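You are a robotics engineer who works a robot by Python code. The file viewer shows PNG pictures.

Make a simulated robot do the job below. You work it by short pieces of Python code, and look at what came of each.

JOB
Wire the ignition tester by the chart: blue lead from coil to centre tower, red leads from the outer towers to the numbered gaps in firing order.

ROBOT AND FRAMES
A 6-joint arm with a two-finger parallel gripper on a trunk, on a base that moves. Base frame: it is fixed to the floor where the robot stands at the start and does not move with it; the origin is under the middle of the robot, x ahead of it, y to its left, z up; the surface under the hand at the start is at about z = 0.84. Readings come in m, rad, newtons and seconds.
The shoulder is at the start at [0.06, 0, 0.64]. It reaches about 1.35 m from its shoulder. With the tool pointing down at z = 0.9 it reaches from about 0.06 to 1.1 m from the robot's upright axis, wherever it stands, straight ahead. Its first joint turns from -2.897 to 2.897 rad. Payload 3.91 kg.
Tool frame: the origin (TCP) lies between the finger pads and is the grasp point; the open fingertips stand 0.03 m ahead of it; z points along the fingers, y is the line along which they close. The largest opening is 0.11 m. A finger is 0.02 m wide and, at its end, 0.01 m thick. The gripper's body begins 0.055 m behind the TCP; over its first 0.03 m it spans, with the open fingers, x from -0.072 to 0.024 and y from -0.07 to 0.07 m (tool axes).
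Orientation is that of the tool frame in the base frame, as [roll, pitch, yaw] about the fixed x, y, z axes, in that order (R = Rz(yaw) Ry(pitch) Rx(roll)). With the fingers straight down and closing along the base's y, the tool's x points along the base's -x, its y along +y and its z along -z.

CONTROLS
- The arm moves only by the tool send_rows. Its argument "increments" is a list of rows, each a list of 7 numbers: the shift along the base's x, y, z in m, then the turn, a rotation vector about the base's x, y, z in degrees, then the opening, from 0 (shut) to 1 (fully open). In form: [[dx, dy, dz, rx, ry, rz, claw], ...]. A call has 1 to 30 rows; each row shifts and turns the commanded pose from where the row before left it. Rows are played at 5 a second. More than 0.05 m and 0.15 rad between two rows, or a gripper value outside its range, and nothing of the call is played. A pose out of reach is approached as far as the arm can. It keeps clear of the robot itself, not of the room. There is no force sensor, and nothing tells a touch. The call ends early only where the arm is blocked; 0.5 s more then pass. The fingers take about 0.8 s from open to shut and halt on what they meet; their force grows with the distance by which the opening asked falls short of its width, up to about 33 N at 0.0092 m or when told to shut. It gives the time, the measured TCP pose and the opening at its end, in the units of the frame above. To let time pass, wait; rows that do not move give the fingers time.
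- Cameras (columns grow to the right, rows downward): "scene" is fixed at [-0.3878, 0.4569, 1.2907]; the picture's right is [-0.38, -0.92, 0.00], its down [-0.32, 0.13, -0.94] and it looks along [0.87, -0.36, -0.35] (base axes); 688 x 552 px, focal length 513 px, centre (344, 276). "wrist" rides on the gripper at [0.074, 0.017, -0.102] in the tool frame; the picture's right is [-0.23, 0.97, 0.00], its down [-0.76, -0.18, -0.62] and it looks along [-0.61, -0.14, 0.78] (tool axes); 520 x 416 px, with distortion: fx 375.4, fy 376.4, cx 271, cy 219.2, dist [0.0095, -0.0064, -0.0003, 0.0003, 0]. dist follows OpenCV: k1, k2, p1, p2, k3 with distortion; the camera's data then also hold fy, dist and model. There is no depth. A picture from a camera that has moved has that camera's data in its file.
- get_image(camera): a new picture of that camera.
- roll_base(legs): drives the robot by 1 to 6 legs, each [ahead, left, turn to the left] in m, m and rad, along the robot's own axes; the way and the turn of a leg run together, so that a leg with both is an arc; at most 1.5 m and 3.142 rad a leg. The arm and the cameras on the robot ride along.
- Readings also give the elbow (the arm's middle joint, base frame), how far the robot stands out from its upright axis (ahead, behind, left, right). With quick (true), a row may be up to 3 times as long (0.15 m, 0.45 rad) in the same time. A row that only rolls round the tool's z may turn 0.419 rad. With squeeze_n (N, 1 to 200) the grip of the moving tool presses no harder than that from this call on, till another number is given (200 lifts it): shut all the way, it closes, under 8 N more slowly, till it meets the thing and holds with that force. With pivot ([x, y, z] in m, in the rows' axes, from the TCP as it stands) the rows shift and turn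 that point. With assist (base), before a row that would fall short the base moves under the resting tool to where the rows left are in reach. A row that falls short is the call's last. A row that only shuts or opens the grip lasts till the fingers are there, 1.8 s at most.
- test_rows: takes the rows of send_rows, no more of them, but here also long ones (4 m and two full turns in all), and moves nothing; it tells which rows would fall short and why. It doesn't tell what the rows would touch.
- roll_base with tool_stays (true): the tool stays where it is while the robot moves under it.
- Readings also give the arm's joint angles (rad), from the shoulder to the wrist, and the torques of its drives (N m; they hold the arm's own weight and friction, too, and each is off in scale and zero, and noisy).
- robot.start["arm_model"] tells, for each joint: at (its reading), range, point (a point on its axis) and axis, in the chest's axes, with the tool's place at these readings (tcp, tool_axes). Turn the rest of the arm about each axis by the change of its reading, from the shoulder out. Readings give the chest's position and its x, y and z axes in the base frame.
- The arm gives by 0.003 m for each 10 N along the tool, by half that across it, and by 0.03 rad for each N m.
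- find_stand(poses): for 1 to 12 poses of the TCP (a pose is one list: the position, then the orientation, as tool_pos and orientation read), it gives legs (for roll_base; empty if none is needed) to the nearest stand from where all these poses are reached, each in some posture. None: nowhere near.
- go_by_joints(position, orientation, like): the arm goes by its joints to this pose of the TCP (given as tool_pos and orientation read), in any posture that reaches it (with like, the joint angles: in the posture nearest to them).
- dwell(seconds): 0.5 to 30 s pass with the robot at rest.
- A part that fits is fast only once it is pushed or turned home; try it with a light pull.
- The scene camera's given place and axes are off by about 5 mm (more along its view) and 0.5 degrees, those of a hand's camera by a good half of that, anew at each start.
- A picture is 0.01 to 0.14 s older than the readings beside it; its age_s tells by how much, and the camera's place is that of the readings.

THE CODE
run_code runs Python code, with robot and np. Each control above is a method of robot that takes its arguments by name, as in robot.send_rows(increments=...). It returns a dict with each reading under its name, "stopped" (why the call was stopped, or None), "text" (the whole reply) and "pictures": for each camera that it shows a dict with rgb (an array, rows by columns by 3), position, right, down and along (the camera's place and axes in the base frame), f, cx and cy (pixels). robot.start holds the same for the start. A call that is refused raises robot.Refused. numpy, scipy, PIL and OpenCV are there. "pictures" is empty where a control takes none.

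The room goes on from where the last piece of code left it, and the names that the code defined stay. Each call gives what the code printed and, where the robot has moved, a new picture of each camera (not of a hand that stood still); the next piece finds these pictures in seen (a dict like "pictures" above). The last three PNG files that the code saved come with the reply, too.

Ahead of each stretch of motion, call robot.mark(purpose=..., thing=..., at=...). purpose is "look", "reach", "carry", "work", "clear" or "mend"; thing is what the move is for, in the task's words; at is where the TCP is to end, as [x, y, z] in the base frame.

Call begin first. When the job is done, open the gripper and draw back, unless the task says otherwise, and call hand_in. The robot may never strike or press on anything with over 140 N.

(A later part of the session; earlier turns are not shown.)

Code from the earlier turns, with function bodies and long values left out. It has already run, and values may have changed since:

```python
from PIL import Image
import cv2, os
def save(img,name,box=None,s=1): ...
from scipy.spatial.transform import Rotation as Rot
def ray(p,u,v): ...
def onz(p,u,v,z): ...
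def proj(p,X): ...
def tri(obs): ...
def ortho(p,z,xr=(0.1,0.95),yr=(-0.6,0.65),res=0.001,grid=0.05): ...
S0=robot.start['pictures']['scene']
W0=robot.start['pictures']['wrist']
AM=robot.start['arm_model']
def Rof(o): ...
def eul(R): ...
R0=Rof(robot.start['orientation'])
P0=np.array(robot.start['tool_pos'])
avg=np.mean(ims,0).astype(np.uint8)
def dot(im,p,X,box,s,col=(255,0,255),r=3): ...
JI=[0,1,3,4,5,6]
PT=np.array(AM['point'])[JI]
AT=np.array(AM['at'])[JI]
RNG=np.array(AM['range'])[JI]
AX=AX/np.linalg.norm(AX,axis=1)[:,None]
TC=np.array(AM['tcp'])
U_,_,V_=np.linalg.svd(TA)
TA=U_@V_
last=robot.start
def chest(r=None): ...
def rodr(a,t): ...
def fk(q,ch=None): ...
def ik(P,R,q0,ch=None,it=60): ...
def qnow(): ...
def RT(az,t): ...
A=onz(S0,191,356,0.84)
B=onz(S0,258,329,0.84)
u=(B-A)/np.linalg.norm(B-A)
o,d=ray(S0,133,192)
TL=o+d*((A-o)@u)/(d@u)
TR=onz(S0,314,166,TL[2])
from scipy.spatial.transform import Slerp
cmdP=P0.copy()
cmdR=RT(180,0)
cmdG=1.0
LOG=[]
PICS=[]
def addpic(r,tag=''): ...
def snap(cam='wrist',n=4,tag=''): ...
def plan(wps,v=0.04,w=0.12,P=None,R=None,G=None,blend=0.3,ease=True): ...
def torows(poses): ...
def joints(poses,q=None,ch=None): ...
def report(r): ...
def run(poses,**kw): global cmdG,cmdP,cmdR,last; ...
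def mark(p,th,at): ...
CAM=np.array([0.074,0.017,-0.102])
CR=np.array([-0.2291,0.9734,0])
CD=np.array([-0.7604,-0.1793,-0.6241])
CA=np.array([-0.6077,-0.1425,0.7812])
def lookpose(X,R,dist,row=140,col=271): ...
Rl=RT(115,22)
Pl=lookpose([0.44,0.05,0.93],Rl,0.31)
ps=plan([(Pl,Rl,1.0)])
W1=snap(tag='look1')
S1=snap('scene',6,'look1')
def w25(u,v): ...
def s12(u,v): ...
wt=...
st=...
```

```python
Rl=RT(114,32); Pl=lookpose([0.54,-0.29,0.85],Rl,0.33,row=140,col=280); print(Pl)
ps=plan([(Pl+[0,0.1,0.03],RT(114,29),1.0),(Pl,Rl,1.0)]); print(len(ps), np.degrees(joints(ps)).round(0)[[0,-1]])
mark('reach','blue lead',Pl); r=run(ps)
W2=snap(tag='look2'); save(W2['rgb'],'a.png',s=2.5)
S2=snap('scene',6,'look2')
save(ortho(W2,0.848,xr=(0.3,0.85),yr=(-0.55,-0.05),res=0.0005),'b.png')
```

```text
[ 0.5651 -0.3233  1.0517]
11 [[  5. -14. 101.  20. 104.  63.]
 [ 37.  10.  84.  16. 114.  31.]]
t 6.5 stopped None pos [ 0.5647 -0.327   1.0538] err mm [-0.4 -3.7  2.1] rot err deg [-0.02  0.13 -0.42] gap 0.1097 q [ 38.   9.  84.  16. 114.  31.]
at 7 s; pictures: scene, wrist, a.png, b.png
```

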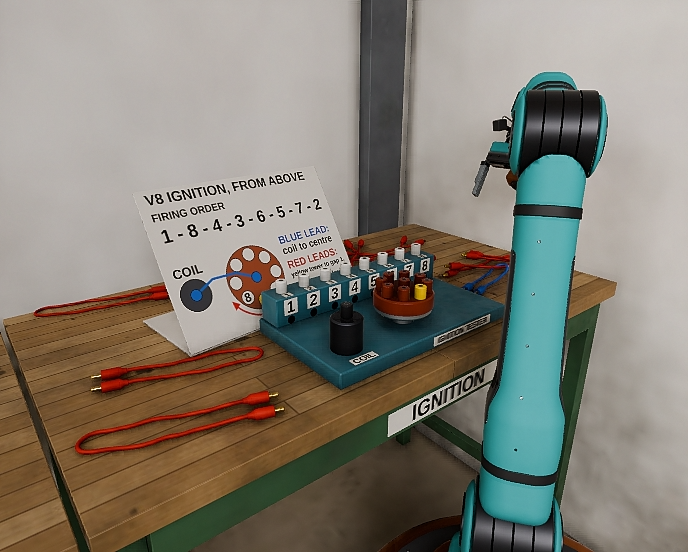

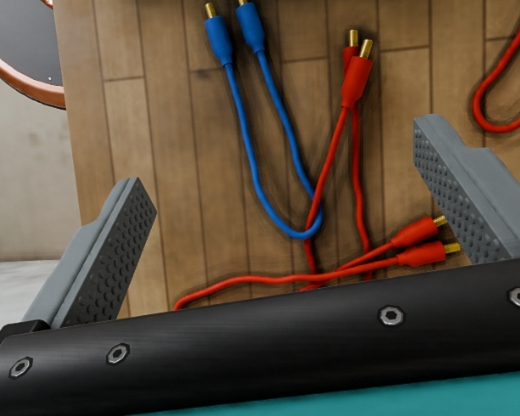

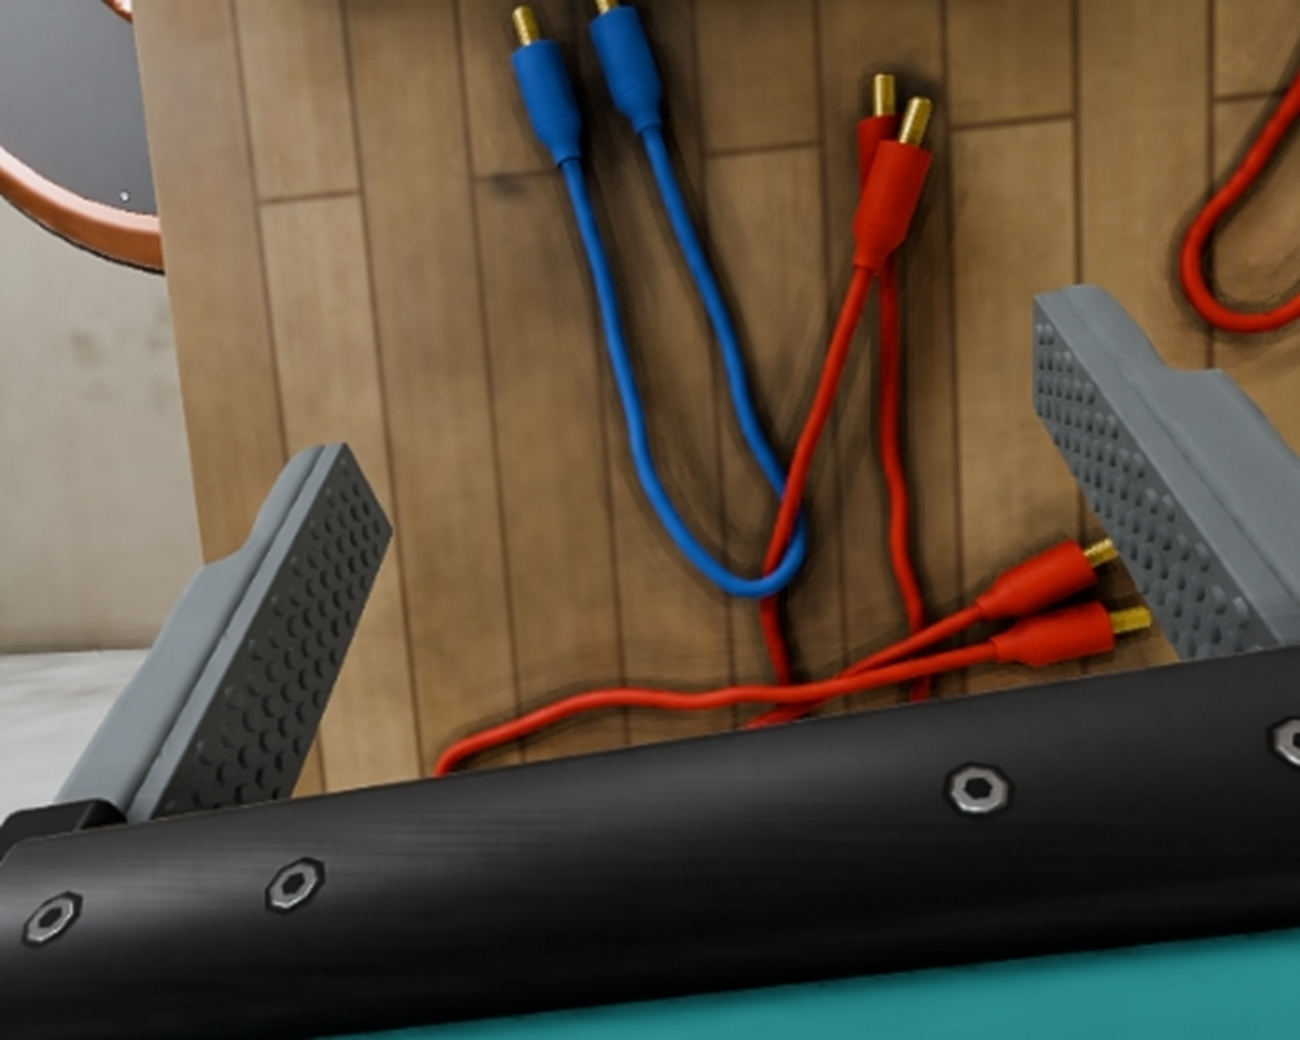

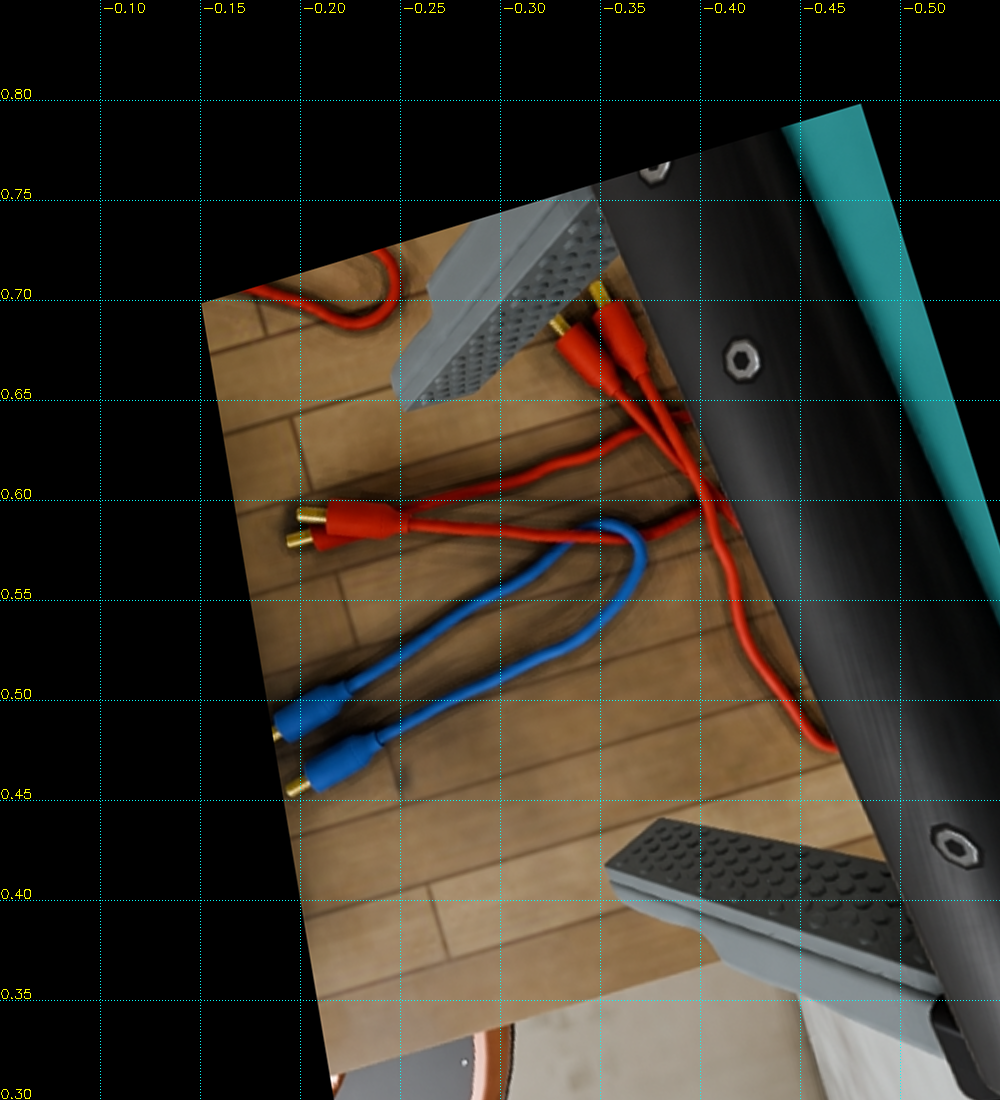

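```python
for L in LOG: print(L['text'])
for p in PICS:
    if p['cam']=='wrist':
        R=p['R']; print(p['tag'],R.T@(p['position']-p['tool_pos']),R.T@p['right'],R.T@p['along'])
print(fk(qnow())[0])
save(W2['rgb'],'a.png',(190,0,390,120),7)
save(W2['rgb'],'b.png',(20,100,520,350),2.8)
save(W0['rgb'],'c.png',s=2.5)
```

```text
t: 3.6
tool_pos: [0.4559, 0.048, 1.1156]
orientation: [3.139, -0.382, 2.008]
finger_gap: 0.1097
joint angles: [0.052, -0.274, 0.0, 1.775, 0.347, 1.808, 1.134]
joint torques: [0.71, -7.88, -1.57, -21.3, 0.59, 0.04, 0.28]
elbow: [-0.0525, 0.0077, 1.2204]
joints allow a turn about the tool's z of: [1.571, -3.84]
robot x, y, heading: [-0.0016, -0.0021, -0.004]
stands out: [0.553, 0.305, 0.305, 0.305]
chest position: [0.0608, -0.0006, 0.6392]
chest axes: [[1.0, 0.0, -0.0016], [0.0, 1.0, 0.0], [0.0016, 0.0, 1.0]]
t: 6.5
tool_pos: [0.5647, -0.327, 1.0538]
orientation: [-3.139, -0.559, 1.981]
finger_gap: 0.1097
joint angles: [0.663, 0.164, 0.0, 1.468, 0.281, 1.997, 0.548]
joint torques: [0.86, -33.86, -1.62, -21.42, 0.39, 0.44, 0.27]
elbow: [0.1707, -0.0868, 1.2176]
joints allow a turn about the tool's z of: [1.745, -2.793]
robot x, y, heading: [-0.0016, -0.0021, -0.004]
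stands out: [0.671, 0.305, 0.305, 0.496]
chest position: [0.0615, -0.0009, 0.6385]
chest axes: [[1.0, 0.0, -0.0032], [0.0, 1.0, 0.0017], [0.0032, -0.0017, 1.0]]
start [ 0.0732  0.0159 -0.1032] [-0.2291  0.9734 -0.0006] [-0.6077 -0.1425  0.7812]
look1 [ 0.0735  0.0166 -0.1026] [-0.227   0.9739 -0.002 ] [-0.6065 -0.1398  0.7827]
look2 [ 0.0736  0.0182 -0.1025] [-0.2262  0.9741  0.0017] [-0.6051 -0.1419  0.7834]
[ 0.5615 -0.3274  1.0546]
at 7 s; pictures: a.png, b.png, c.png
```

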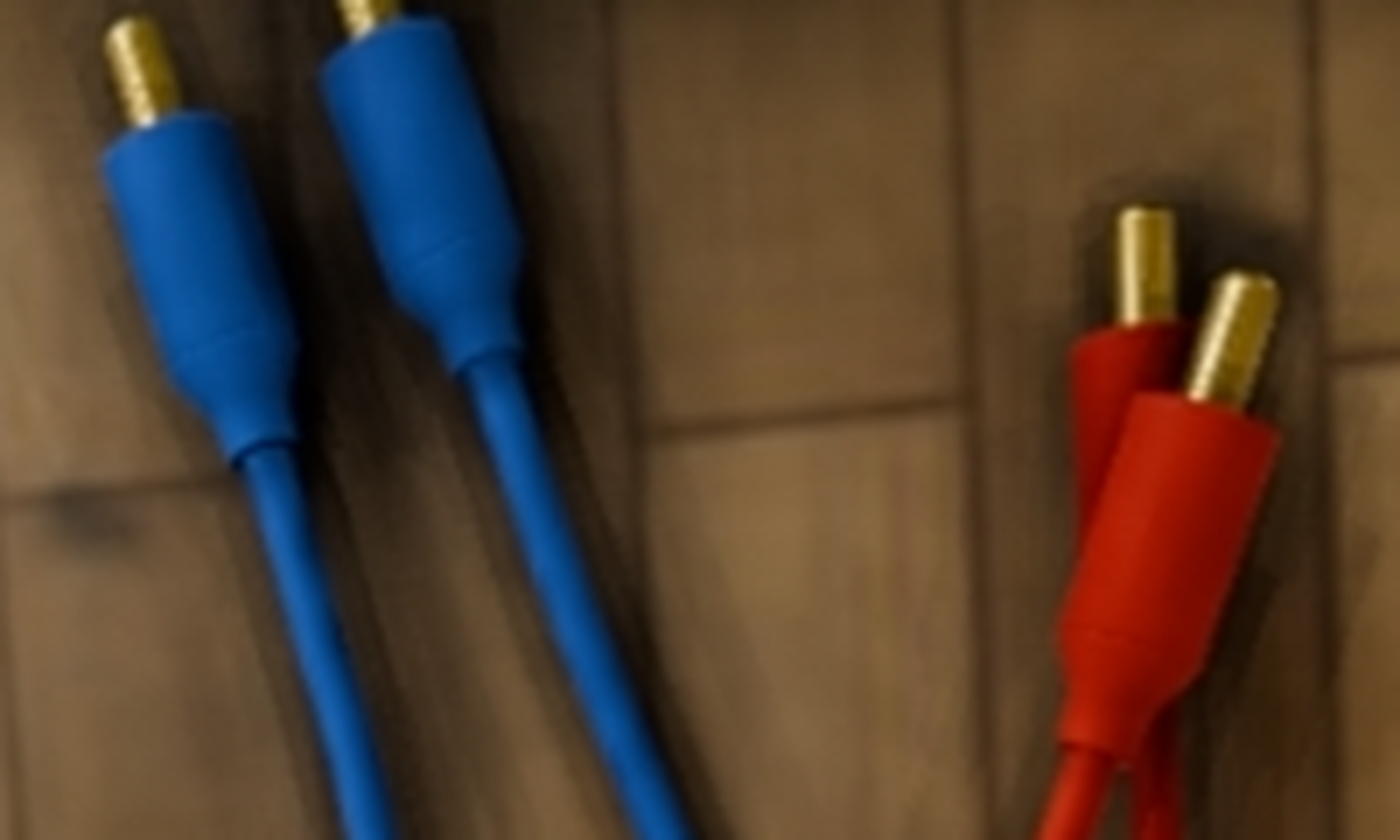

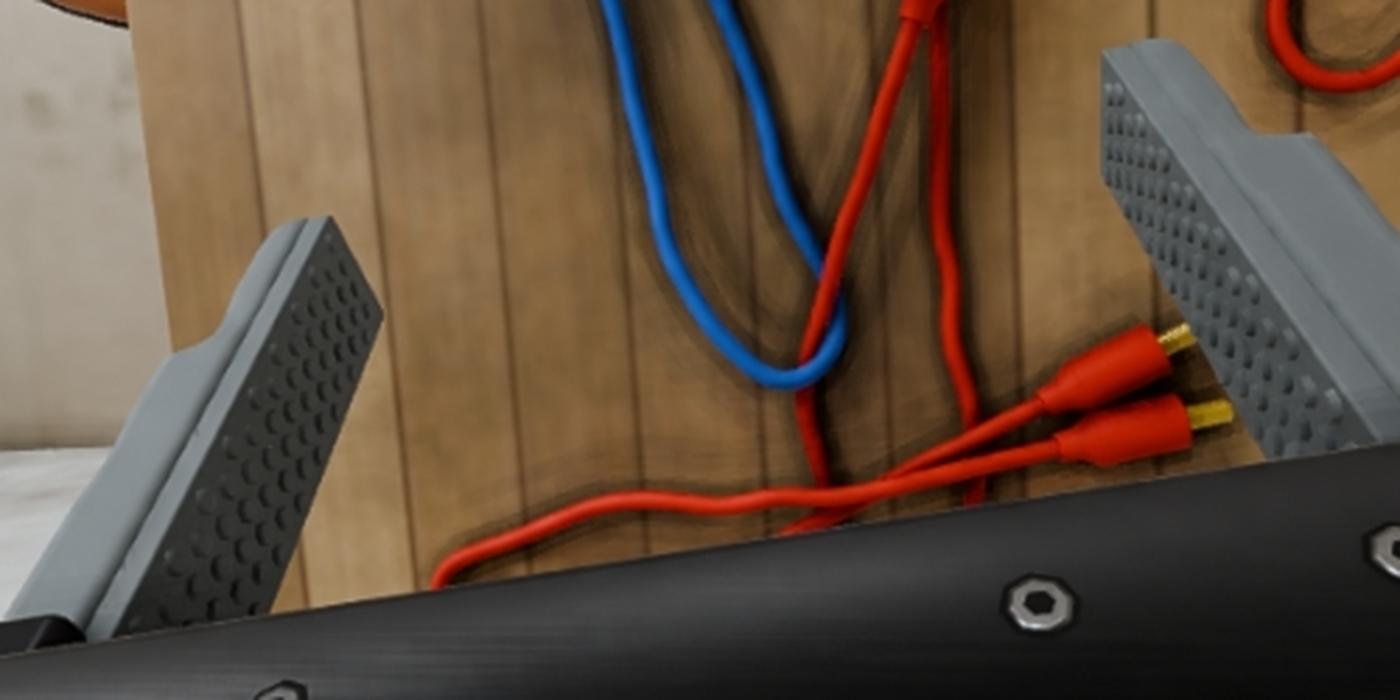

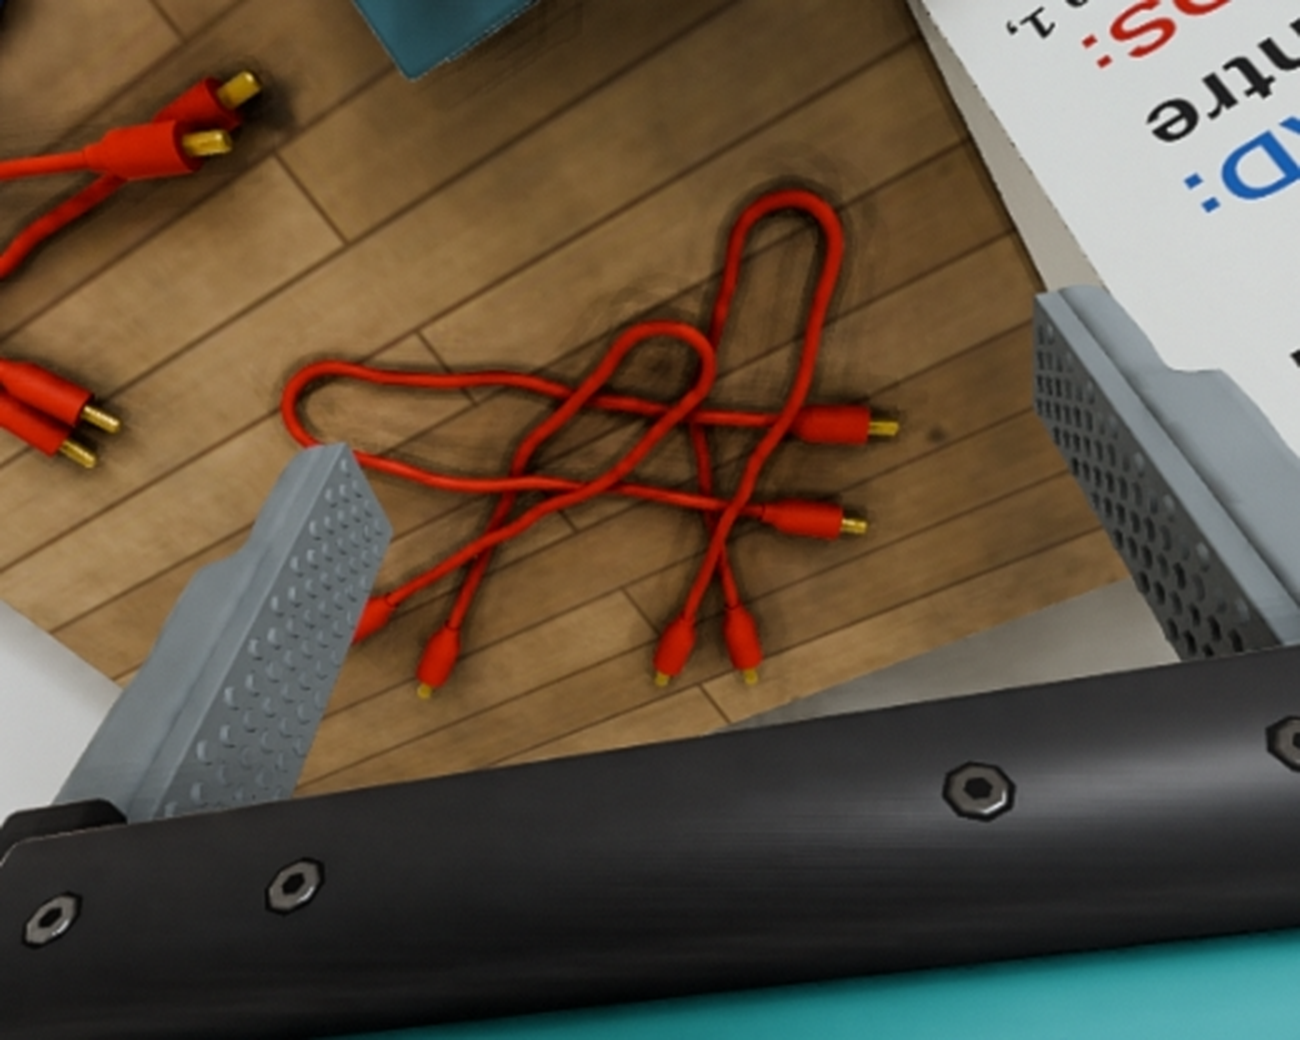

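```python
def camR(p):
    M=np.stack([p['right'],p['down'],p['along']],1); U,_,V=np.linalg.svd(M); return U@V
for p in PICS:
    if p['cam']=='wrist':
        R=p['cmdR']; print(p['tag'],R.T@(p['position']-p['cmdP']),R.T@p['right'],R.T@p['along'])
r=robot.get_image(camera='wrist'); print({k:v for k,v in r['pictures']['wrist'].items() if k!='rgb'}, r.keys()); print(W2['position'])
ptool=dict(W0); ptool.update(position=np.array([0.0736,0.0170,-0.1024]),right=np.array([-0.2270,0.9739,0]),along=np.array([-0.6065,-0.1414,0.7824])); ptool['down']=np.cross(ptool['along'],ptool['right'])
print(proj(ptool,[[0.01,-0.055,0.03],[-0.01,-0.055,0.03],[0.01,0.055,0.03],[-0.01,0.055,0.03]]))
save(W2['rgb'],'a.png',(90,160,180,250),12)
save(W2['rgb'],'b.png',(400,100,490,190),12)
```

```text
start [ 0.0733  0.0157 -0.1031] [-0.2275  0.9738 -0.0014] [-0.6087 -0.1411  0.7807]
look1 [ 0.0734  0.015  -0.1029] [-0.2262  0.9741 -0.0047] [-0.6081 -0.1375  0.7818]
look2 [ 0.0718  0.0167 -0.1061] [-0.2333  0.9725 -0.0002] [-0.6036 -0.1448  0.784 ]
{'position': array([ 0.5784, -0.3123,  1.1797]), 'right': array([ 0.9689,  0.2147, -0.1235]), 'down': array([ 0.2295, -0.9656,  0.1225]), 'along': array([-0.093 , -0.147 , -0.9847]), 'f': 375.4, 'cx': 271.0, 'cy': 219.2, 'fy': 376.4, 'dist': array([ 0.0095, -0.0064, -0.0003,  0.0003,  0.    ]), 'model': 'radial', 'age_s': 0.03} dict_keys(['stopped', 'text', 'taken', 'pictures'])
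[ 0.5784 -0.3123  1.1797]
[[133.6437 166.7297]
 [154.1972 205.5273]
 [412.5282 106.8144]
 [412.397  154.6099]]
at 7 s; pictures: a.png, b.png
```

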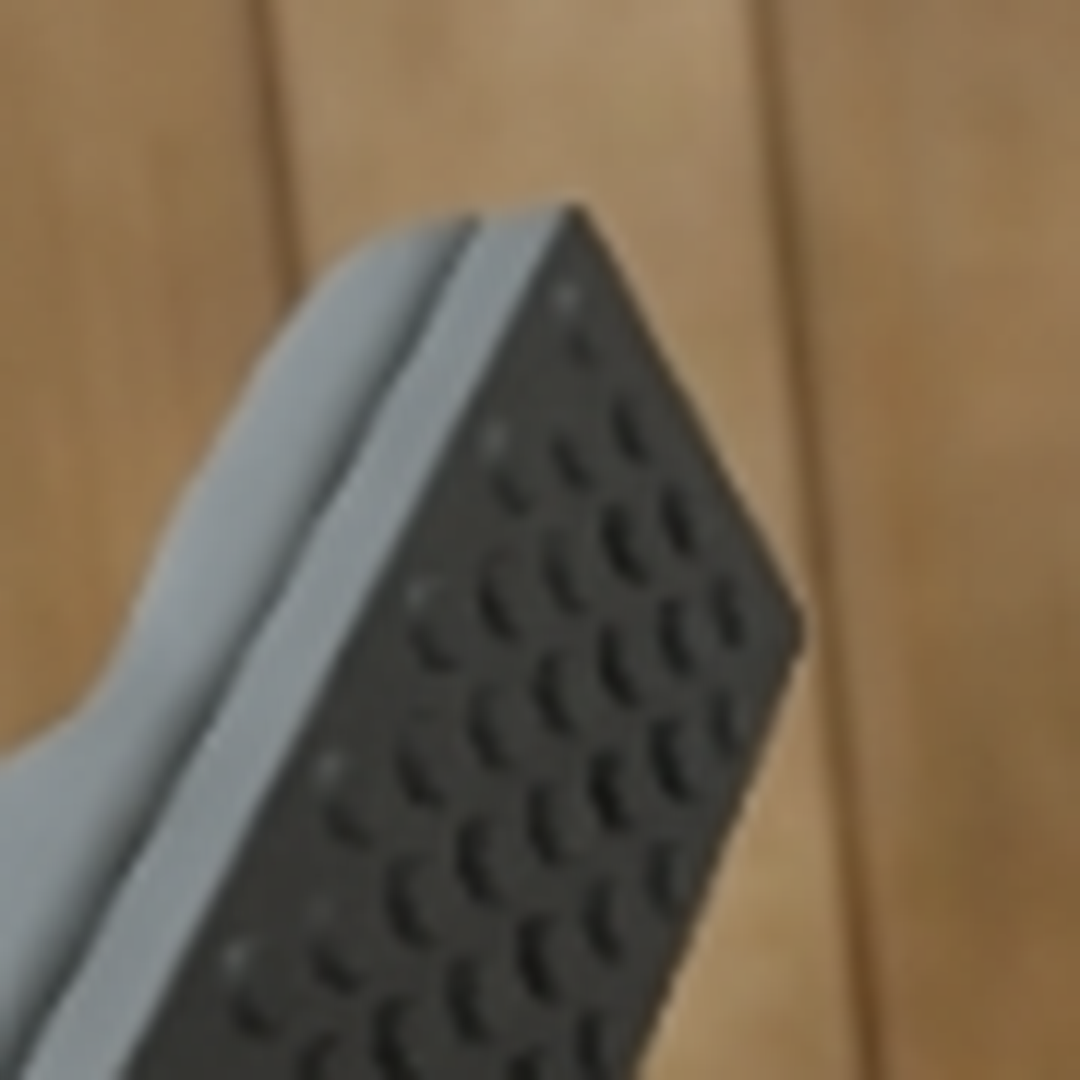

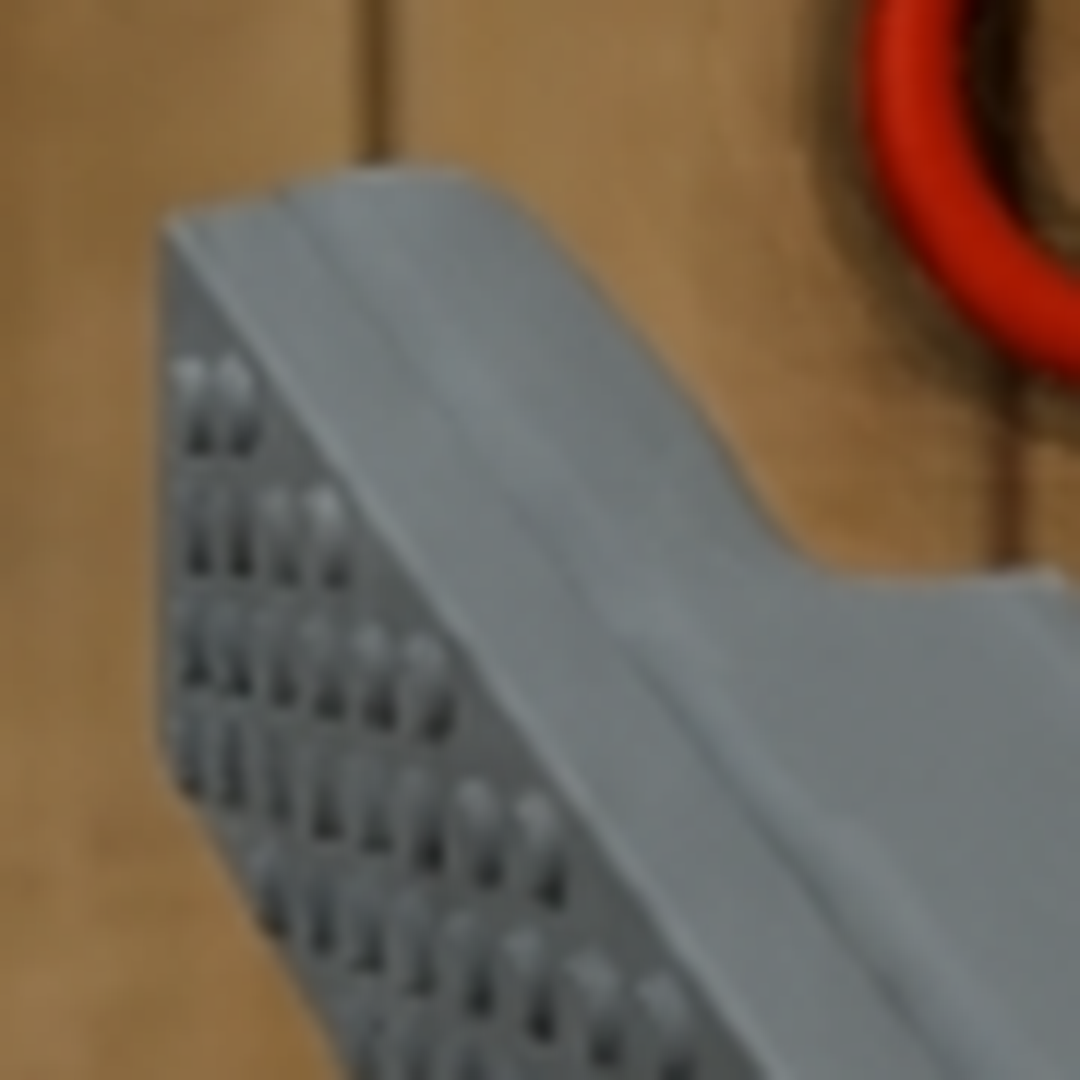

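```python
def tiles(items,name,half=16,s=10,cols=4):
    """items: (pic,u,v,label); cross marks the given pixel (pixel centres at integers)"""
    T=[]
    for p,u,v,lab in items:
        n=2*half*s
        M=np.array([[1/s,0,u-half],[0,1/s,v-half]])
        t=cv2.warpAffine(p['rgb'],M,(n,n),flags=cv2.INTER_CUBIC|cv2.WARP_INVERSE_MAP)
        c=half*s
        for a,b in((-30,-8),(8,30)):
            cv2.line(t,(c+a,c),(c+b,c),(0,255,0),1);cv2.line(t,(c,c+a),(c,c+b),(0,255,0),1)
        cv2.putText(t,'%s %.1f %.1f'%(lab,u,v),(3,14),0,0.5,(255,255,0),1); t[:,-1]=255;t[-1]=255
        T.append(t)
    while len(T)%cols:T.append(T[0]*0)
    Image.fromarray(np.vstack([np.hstack(T[i:i+cols]) for i in range(0,len(T),cols)])).save(name)
W0=PICS[1]; print(W0['cam'])
it=[(W0,*w25(273,153),'j1'),(W0,*w25(347,245),'j2'),(W0,*w25(418,329),'j3'),(W0,*w25(252,85),'lo'),
    (W2,*w25(949,128),'j1'),(W2,*w25(1075,118),'j2'),(W2,*w25(1213,99),'j3'),(W2,*w25(884,75),'lo'),
    (W0,*w25(224,142),'up'),(W0,*w25(90,459),'p4'),(W2,*w25(921,99),'up'),(W2,*w25(1149,617),'p4')]
tiles(it,'a.png')
def tp(p,X): return p['tool_pos']+p['R']@np.array(X)
S0a=dict(PICS[0]); S0a['rgb']=avg
it=[]
for S in (S0a,S1,S2):
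    for y in(0.055,-0.055):
        u,v=proj(S,tp(S,[0.01,y,0.03]))[0]; it.append((S,u+4,v-5,'f'))
tiles(it,'b.png',half=16,s=12,cols=3)
```

```text
wrist
at 7 s; pictures: a.png, b.png
```

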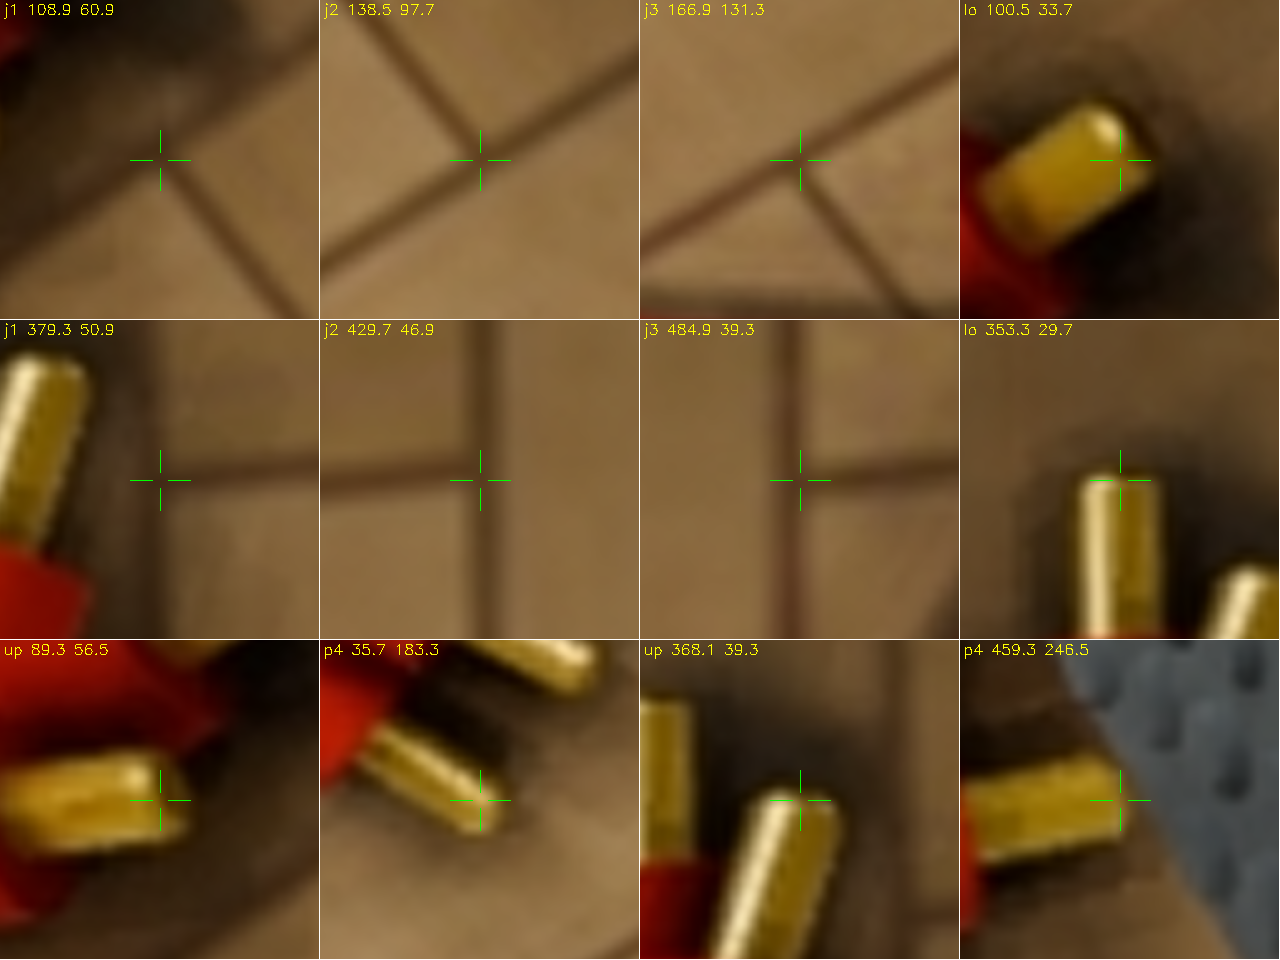

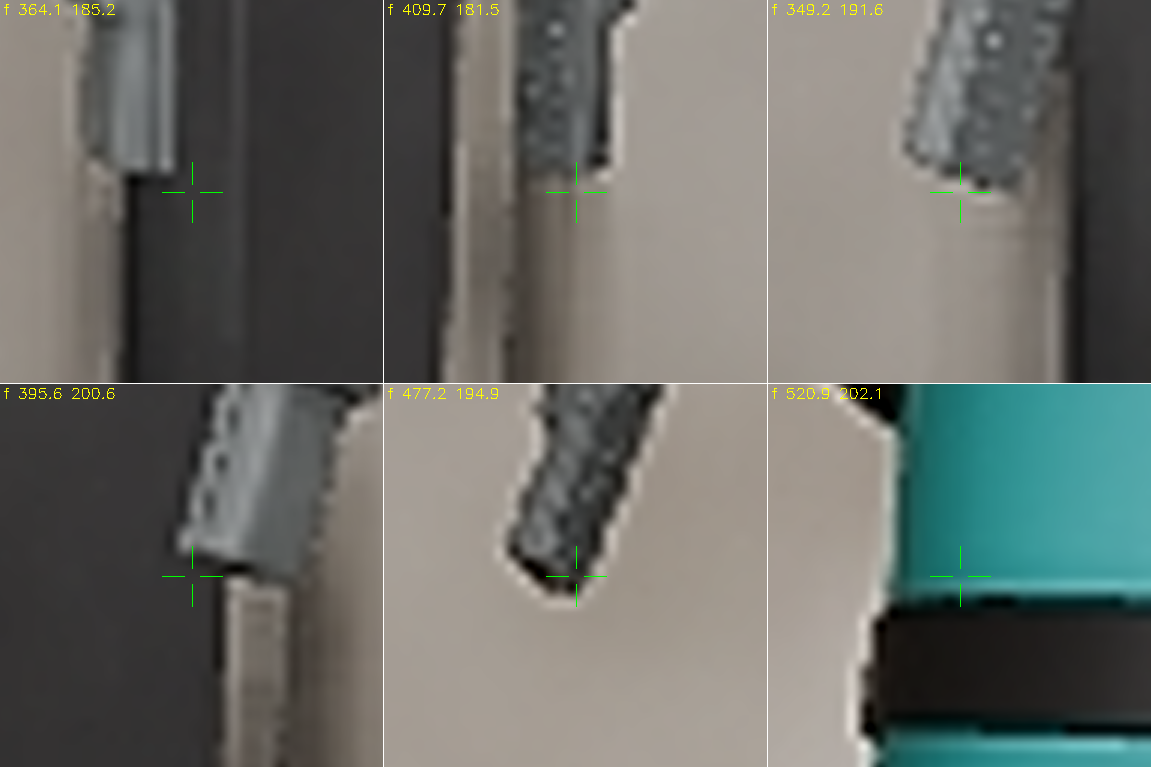

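```python
from scipy.optimize import least_squares
def darkc(p,u,v,ru,rv,it=3):
    g=p['rgb'].astype(float).max(2)
    for k in range(it):
        uu,vv=np.meshgrid(np.linspace(-ru,ru,41),np.linspace(-rv,rv,41)); m=(uu/ru)**2+(vv/rv)**2<=1
        val=cv2.remap(g.astype(np.float32),(uu+u).astype(np.float32),(vv+v).astype(np.float32),cv2.INTER_LINEAR)
        lo,hi=val[m].min(),np.percentile(val[m],75)
        w=np.clip((lo+hi)/2+0.2*(hi-lo)-val,0,0.4*(hi-lo))*m
        u+=(w*uu).sum()/w.sum(); v+=(w*vv).sum()/w.sum()
    return u,v
OBS=[]  # (pic,name,u,v,sigma)
it=[]
for k,(u,v) in wt.items():
    u,v=darkc(W1,*w25(u,v),*( (8,8) if k[0]=='G' or k=='T0' else (6,6))); OBS.append((W1,k,u,v,0.4)); it.append((W1,u,v,k))
tiles(it,'a.png',half=14)
it=[]
sg={'G1':(281,279.7),'G2':(303.8,274.5),'G3':(325,269),'G4':(345,263.5),'G5':s12(58,279),'G6':s12(273,220),'G7':s12(476,161),'G8':s12(672,113),'K':(346.5,303.3),'T7':s12(806,535)}
for k,(u,v) in {**{k:s12(*x) for k,x in st.items()},**sg}.items(): it.append((S0a,u,v,k))
tiles(it,'b.png',half=9,s=13,cols=6)
```

```text
at 7 s; pictures: a.png, b.png
```

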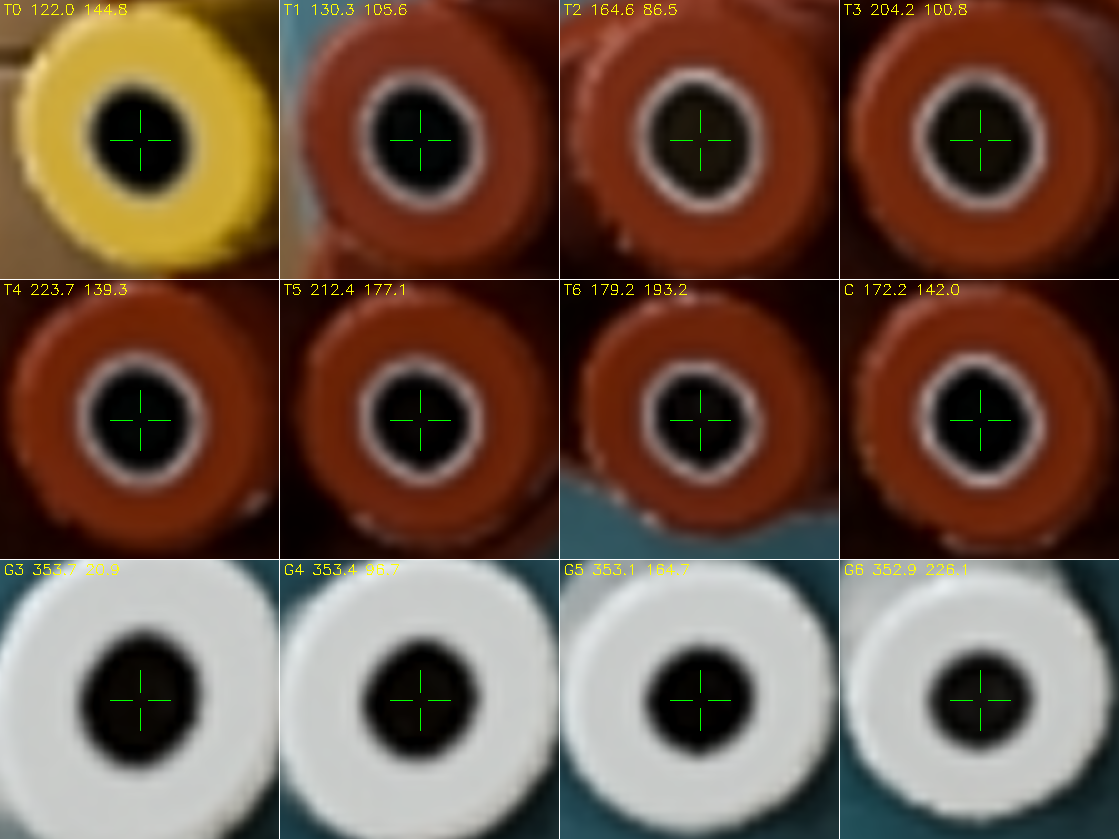

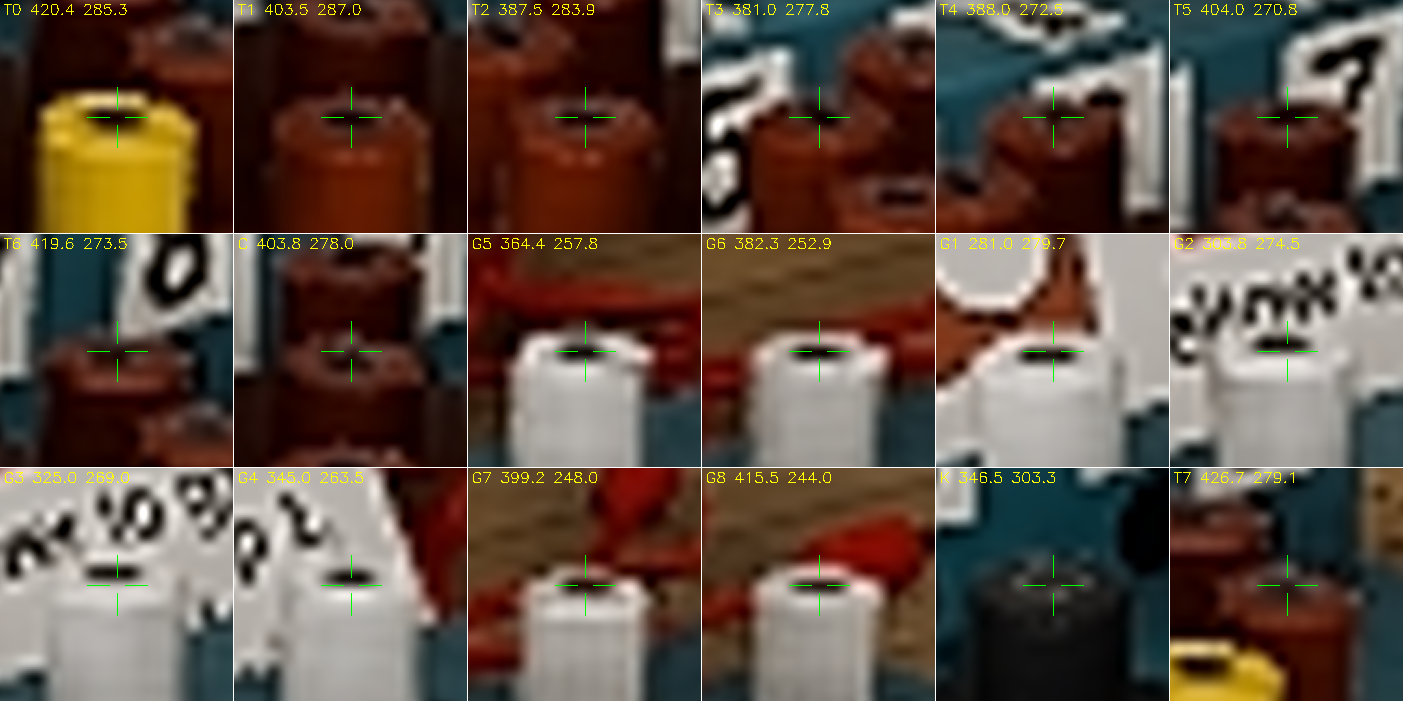

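```python
sc_obs={k:s12(*x) for k,x in st.items()}; sc_obs.update(sg)
sc_obs.update(G1=(280.6,280.0),G2=(303.4,274.0),G3=(324.5,268.0),G4=(344.7,263.0),G5=(364.4,258.0),G6=(382.3,253.0),K=(346.3,303.2))
for k,(u,v) in sc_obs.items(): OBS.append((S0a,k,u,v,0.4))
OBS+=[(W0,'j1',108.7,60.5,.5),(W0,'j2',138.8,97.8,.5),(W0,'j3',166.3,131.3,.5),(W0,'lo',101.2,32.6,1),(W0,'up',90.3,56.1,1),(W0,'p4',36.2,183.8,1),
      (W2,'j1',378.3,50.7,.5),(W2,'j2',430.2,45.7,.5),(W2,'j3',483.7,39.2,.5),(W2,'lo',353.5,29.5,1),(W2,'up',368.6,39.0,1),(W2,'p4',459.5,246.0,1)]
FOBS=[(S0a,(1,1),362.6,183.6),(S0a,(1,-1),408.8,180.3),(S0a,(-1,-1),404.9,179.8),(S1,(1,1),348.3,190.0),(S1,(-1,1),353.9,191.6),(S1,(1,-1),394.5,198.3),(S2,(1,1),473.5,193.5),(S2,(-1,1),477.5,196.2)]
WF=[((1,-1),137.5,176.4),((-1,-1),156.8,212.3),((1,1),413.1,117.5),((-1,1),412.7,162.3)]
PAR=dict(wm=np.zeros(6),sm=np.zeros(6),cap=np.array([0.37,0.032,0.955,0.04,np.radians(196)]),gap=np.array([0.45,0.23,0.955,np.radians(-75),0.048]),K=np.array([0.33,0.16,0.955]),zt=np.array([0.84]),fin=np.array([0.01,0.03]))
def sock(k,PAR_=None):
    P=PAR_ or PAR
    if k=='C': return P['cap'][:3].copy()
    if k=='K': return P['K'].copy()
    if k[0]=='T' and k[1:].isdigit():
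        a=P['cap'][4]-int(k[1])*np.pi/4; return P['cap'][:3]+P['cap'][3]*np.array([np.cos(a),np.sin(a),0])
    if k[0]=='G' and k[1:].isdigit():
        g=P['gap']; return g[:3]+(int(k[1])-1)*g[4]*np.array([np.cos(g[3]),np.sin(g[3]),0])
    x=P['p_'+k]
    return np.array([x[0],x[1],P['zt'][0]]) if k[0]=='j' else x
def shift(p,d):
    M=camR(p); q=dict(p); q['position']=p['position']+M@d[:3]; M=M@Rot.from_rotvec(d[3:]).as_matrix()
    q['right'],q['down'],q['along']=M.T; return q
def cal(p,PAR_=None):
    P=PAR_ or PAR
    q=shift(p,P['wm'] if 'dist' in p else P['sm'])
    k='c_%s'%p.get('tag')
    if 'dist' in p and k in P: q=shift(q,P[k])
    return q
def solve(verbose=True,sp=(0.0004,0.0012)):
    for p,k,u,v,s in OBS:
        if 'dist' in p and 'c_'+p['tag'] not in PAR: PAR['c_'+p['tag']]=np.zeros(6)
        if not(k in('C','K') or (k[0] in 'TG' and k[1:].isdigit())) and 'p_'+k not in PAR:
            X=tri([(cal(o[0]),o[2],o[3]) for o in OBS if o[1]==k])[0]; PAR['p_'+k]=X[:2] if k[0]=='j' else X
    keys=list(PAR); sz=np.cumsum([0]+[len(PAR[k]) for k in keys])
    un=lambda x:{k:x[sz[i]:sz[i+1]] for i,k in enumerate(keys)}
    groups={}
    for o in OBS: groups.setdefault(id(o[0]),[]).append(o)
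    def res(x,pr=False):
        P=un(x); r=[]
        for g in groups.values():
            e=proj(cal(g[0][0],P),[sock(o[1],P) for o in g])-np.array([o[2:4] for o in g])
            if pr: print(g[0][0]['cam'],g[0][0]['tag'],' '.join('%s(%.1f,%.1f)'%(o[1],*x) for o,x in zip(g,e)))
            r+=list((e/np.array([o[4] for o in g])[:,None]).ravel())
        f=P['fin']
        for p,(a,b),u,v in FOBS:
            e=proj(cal(p,P),tp(p,[a*f[0],b*0.055,f[1]]))[0]-[u,v]; r+=list(e/0.8)
            if pr==2: print('F',e.round(1))
        for (a,b),u,v in WF:
            e=proj(shift(ptool,P['wm']),[a*f[0],b*0.055,f[1]])[0]-[u,v]; r+=list(e/1.0)
            if pr==2: print('WF',e.round(1))
        r+=list(P['wm']/np.r_[[0.003]*3,[0.005]*3])+list(P['sm']/np.r_[0.005,0.005,0.01,[0.009]*3])
        r+=[(f[0]-0.01)/0.001,(f[1]-0.03)/0.002,(P['zt'][0]-0.84)/0.006,(P['K'][2]-P['cap'][2])/0.01]
        for k in P:
            if k[:2]=='c_': r+=list(P[k]/np.r_[[sp[0]]*3,[sp[1]]*3])
        return np.array(r)
    x0=np.concatenate([PAR[k] for k in keys]); s=least_squares(res,x0,x_scale=0.001,loss='soft_l1',f_scale=2)
    PAR.update(un(s.x)); sd=un(np.sqrt(np.diag(np.linalg.pinv(s.jac.T@s.jac))))
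    if verbose:
        res(s.x,verbose)
        for k in keys:
            if k[:2]!='p_' : print(k,PAR[k],'+-',(sd[k]*1000).round(1))
solve(2)
for k in PAR:
    if k[:2]=='p_': print(k,PAR[k])
```

```text
wrist look1 T0(-0.1,0.1) T1(-0.0,0.0) T2(0.0,-0.1) T3(0.1,-0.0) T4(0.0,-0.1) T5(-0.0,-0.0) T6(-0.1,0.1) C(-0.0,0.0) G3(0.1,-0.1) G4(0.0,-0.1) G5(-0.0,-0.0) G6(-0.0,0.2)
scene start T0(-0.1,-0.2) T1(0.2,0.0) T2(-0.2,-0.1) T3(0.2,-0.1) T4(0.3,-0.1) T5(-0.1,-0.1) T6(-0.2,0.1) C(-0.0,0.6) G5(-0.3,-0.2) G6(-0.2,-0.1) G1(0.1,0.0) G2(-0.0,-0.0) G3(0.3,0.2) G4(0.3,-0.2) G7(0.1,0.4) G8(-0.0,0.1) K(0.0,0.0) T7(-0.2,0.3)
wrist start j1(0.2,-0.5) j2(-0.0,0.2) j3(-0.3,0.1) lo(-0.1,-0.2) up(-0.1,-0.1) p4(0.3,1.0)
wrist look2 j1(0.3,0.3) j2(-0.1,-0.1) j3(0.0,-0.2) lo(0.3,0.0) up(0.1,0.0) p4(-0.7,-0.1)
F [-0.2 -0.1]
F [-1.  -0.4]
F [-1.3 -1.4]
F [-0.4 -0.3]
F [0.3 0.5]
F [-0.1  0. ]
F [ 1.8 -0.1]
F [1.  0.4]
WF [ 0.3 -0.2]
WF [0.3 0.1]
WF [-0.6  0.1]
WF [-0.2 -0.1]
wm [-0.0007 -0.0029 -0.0017  0.0029 -0.0006  0.0018] +- [0.7 1.1 1.3 3.3 3.9 2.4]
sm [-0.0043  0.0065 -0.0022 -0.0073 -0.0009  0.002 ] +- [3.  3.7 5.2 3.4 3.1 3.1]
cap [0.3651 0.0361 0.9508 0.0405 3.4239] +- [0.9 0.9 1.9 0.2 3.7]
gap [ 0.4502  0.2408  0.9481 -1.2908  0.0494] +- [1.  1.2 1.9 3.3 0.3]
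K [0.3042 0.1734 0.9508] +- [20.9  8.7 10.2]
zt [0.8412] +- [1.9]
fin [0.0096 0.0303] +- [0.2 1.6]
c_look1 [ 0.      0.     -0.0002 -0.0001 -0.     -0.    ] +- [0.4 0.4 0.4 1.2 1.2 1.2]
c_start [-0.     -0.0001 -0.0001  0.0002 -0.0002 -0.    ] +- [0.4 0.4 0.4 1.2 1.2 1.2]
c_look2 [0.0001 0.     0.     0.     0.0003 0.0002] +- [0.4 0.4 0.4 1.2 1.2 1.2]
p_j1 [ 0.6031 -0.1995]
p_j2 [ 0.6429 -0.1882]
p_j3 [ 0.6826 -0.176 ]
p_lo [ 0.5788 -0.1901  0.8513]
p_up [ 0.5916 -0.201   0.8682]
p_p4 [ 0.7071 -0.3435  0.8489]
at 7 s; pictures: none, as the robot has not moved
```

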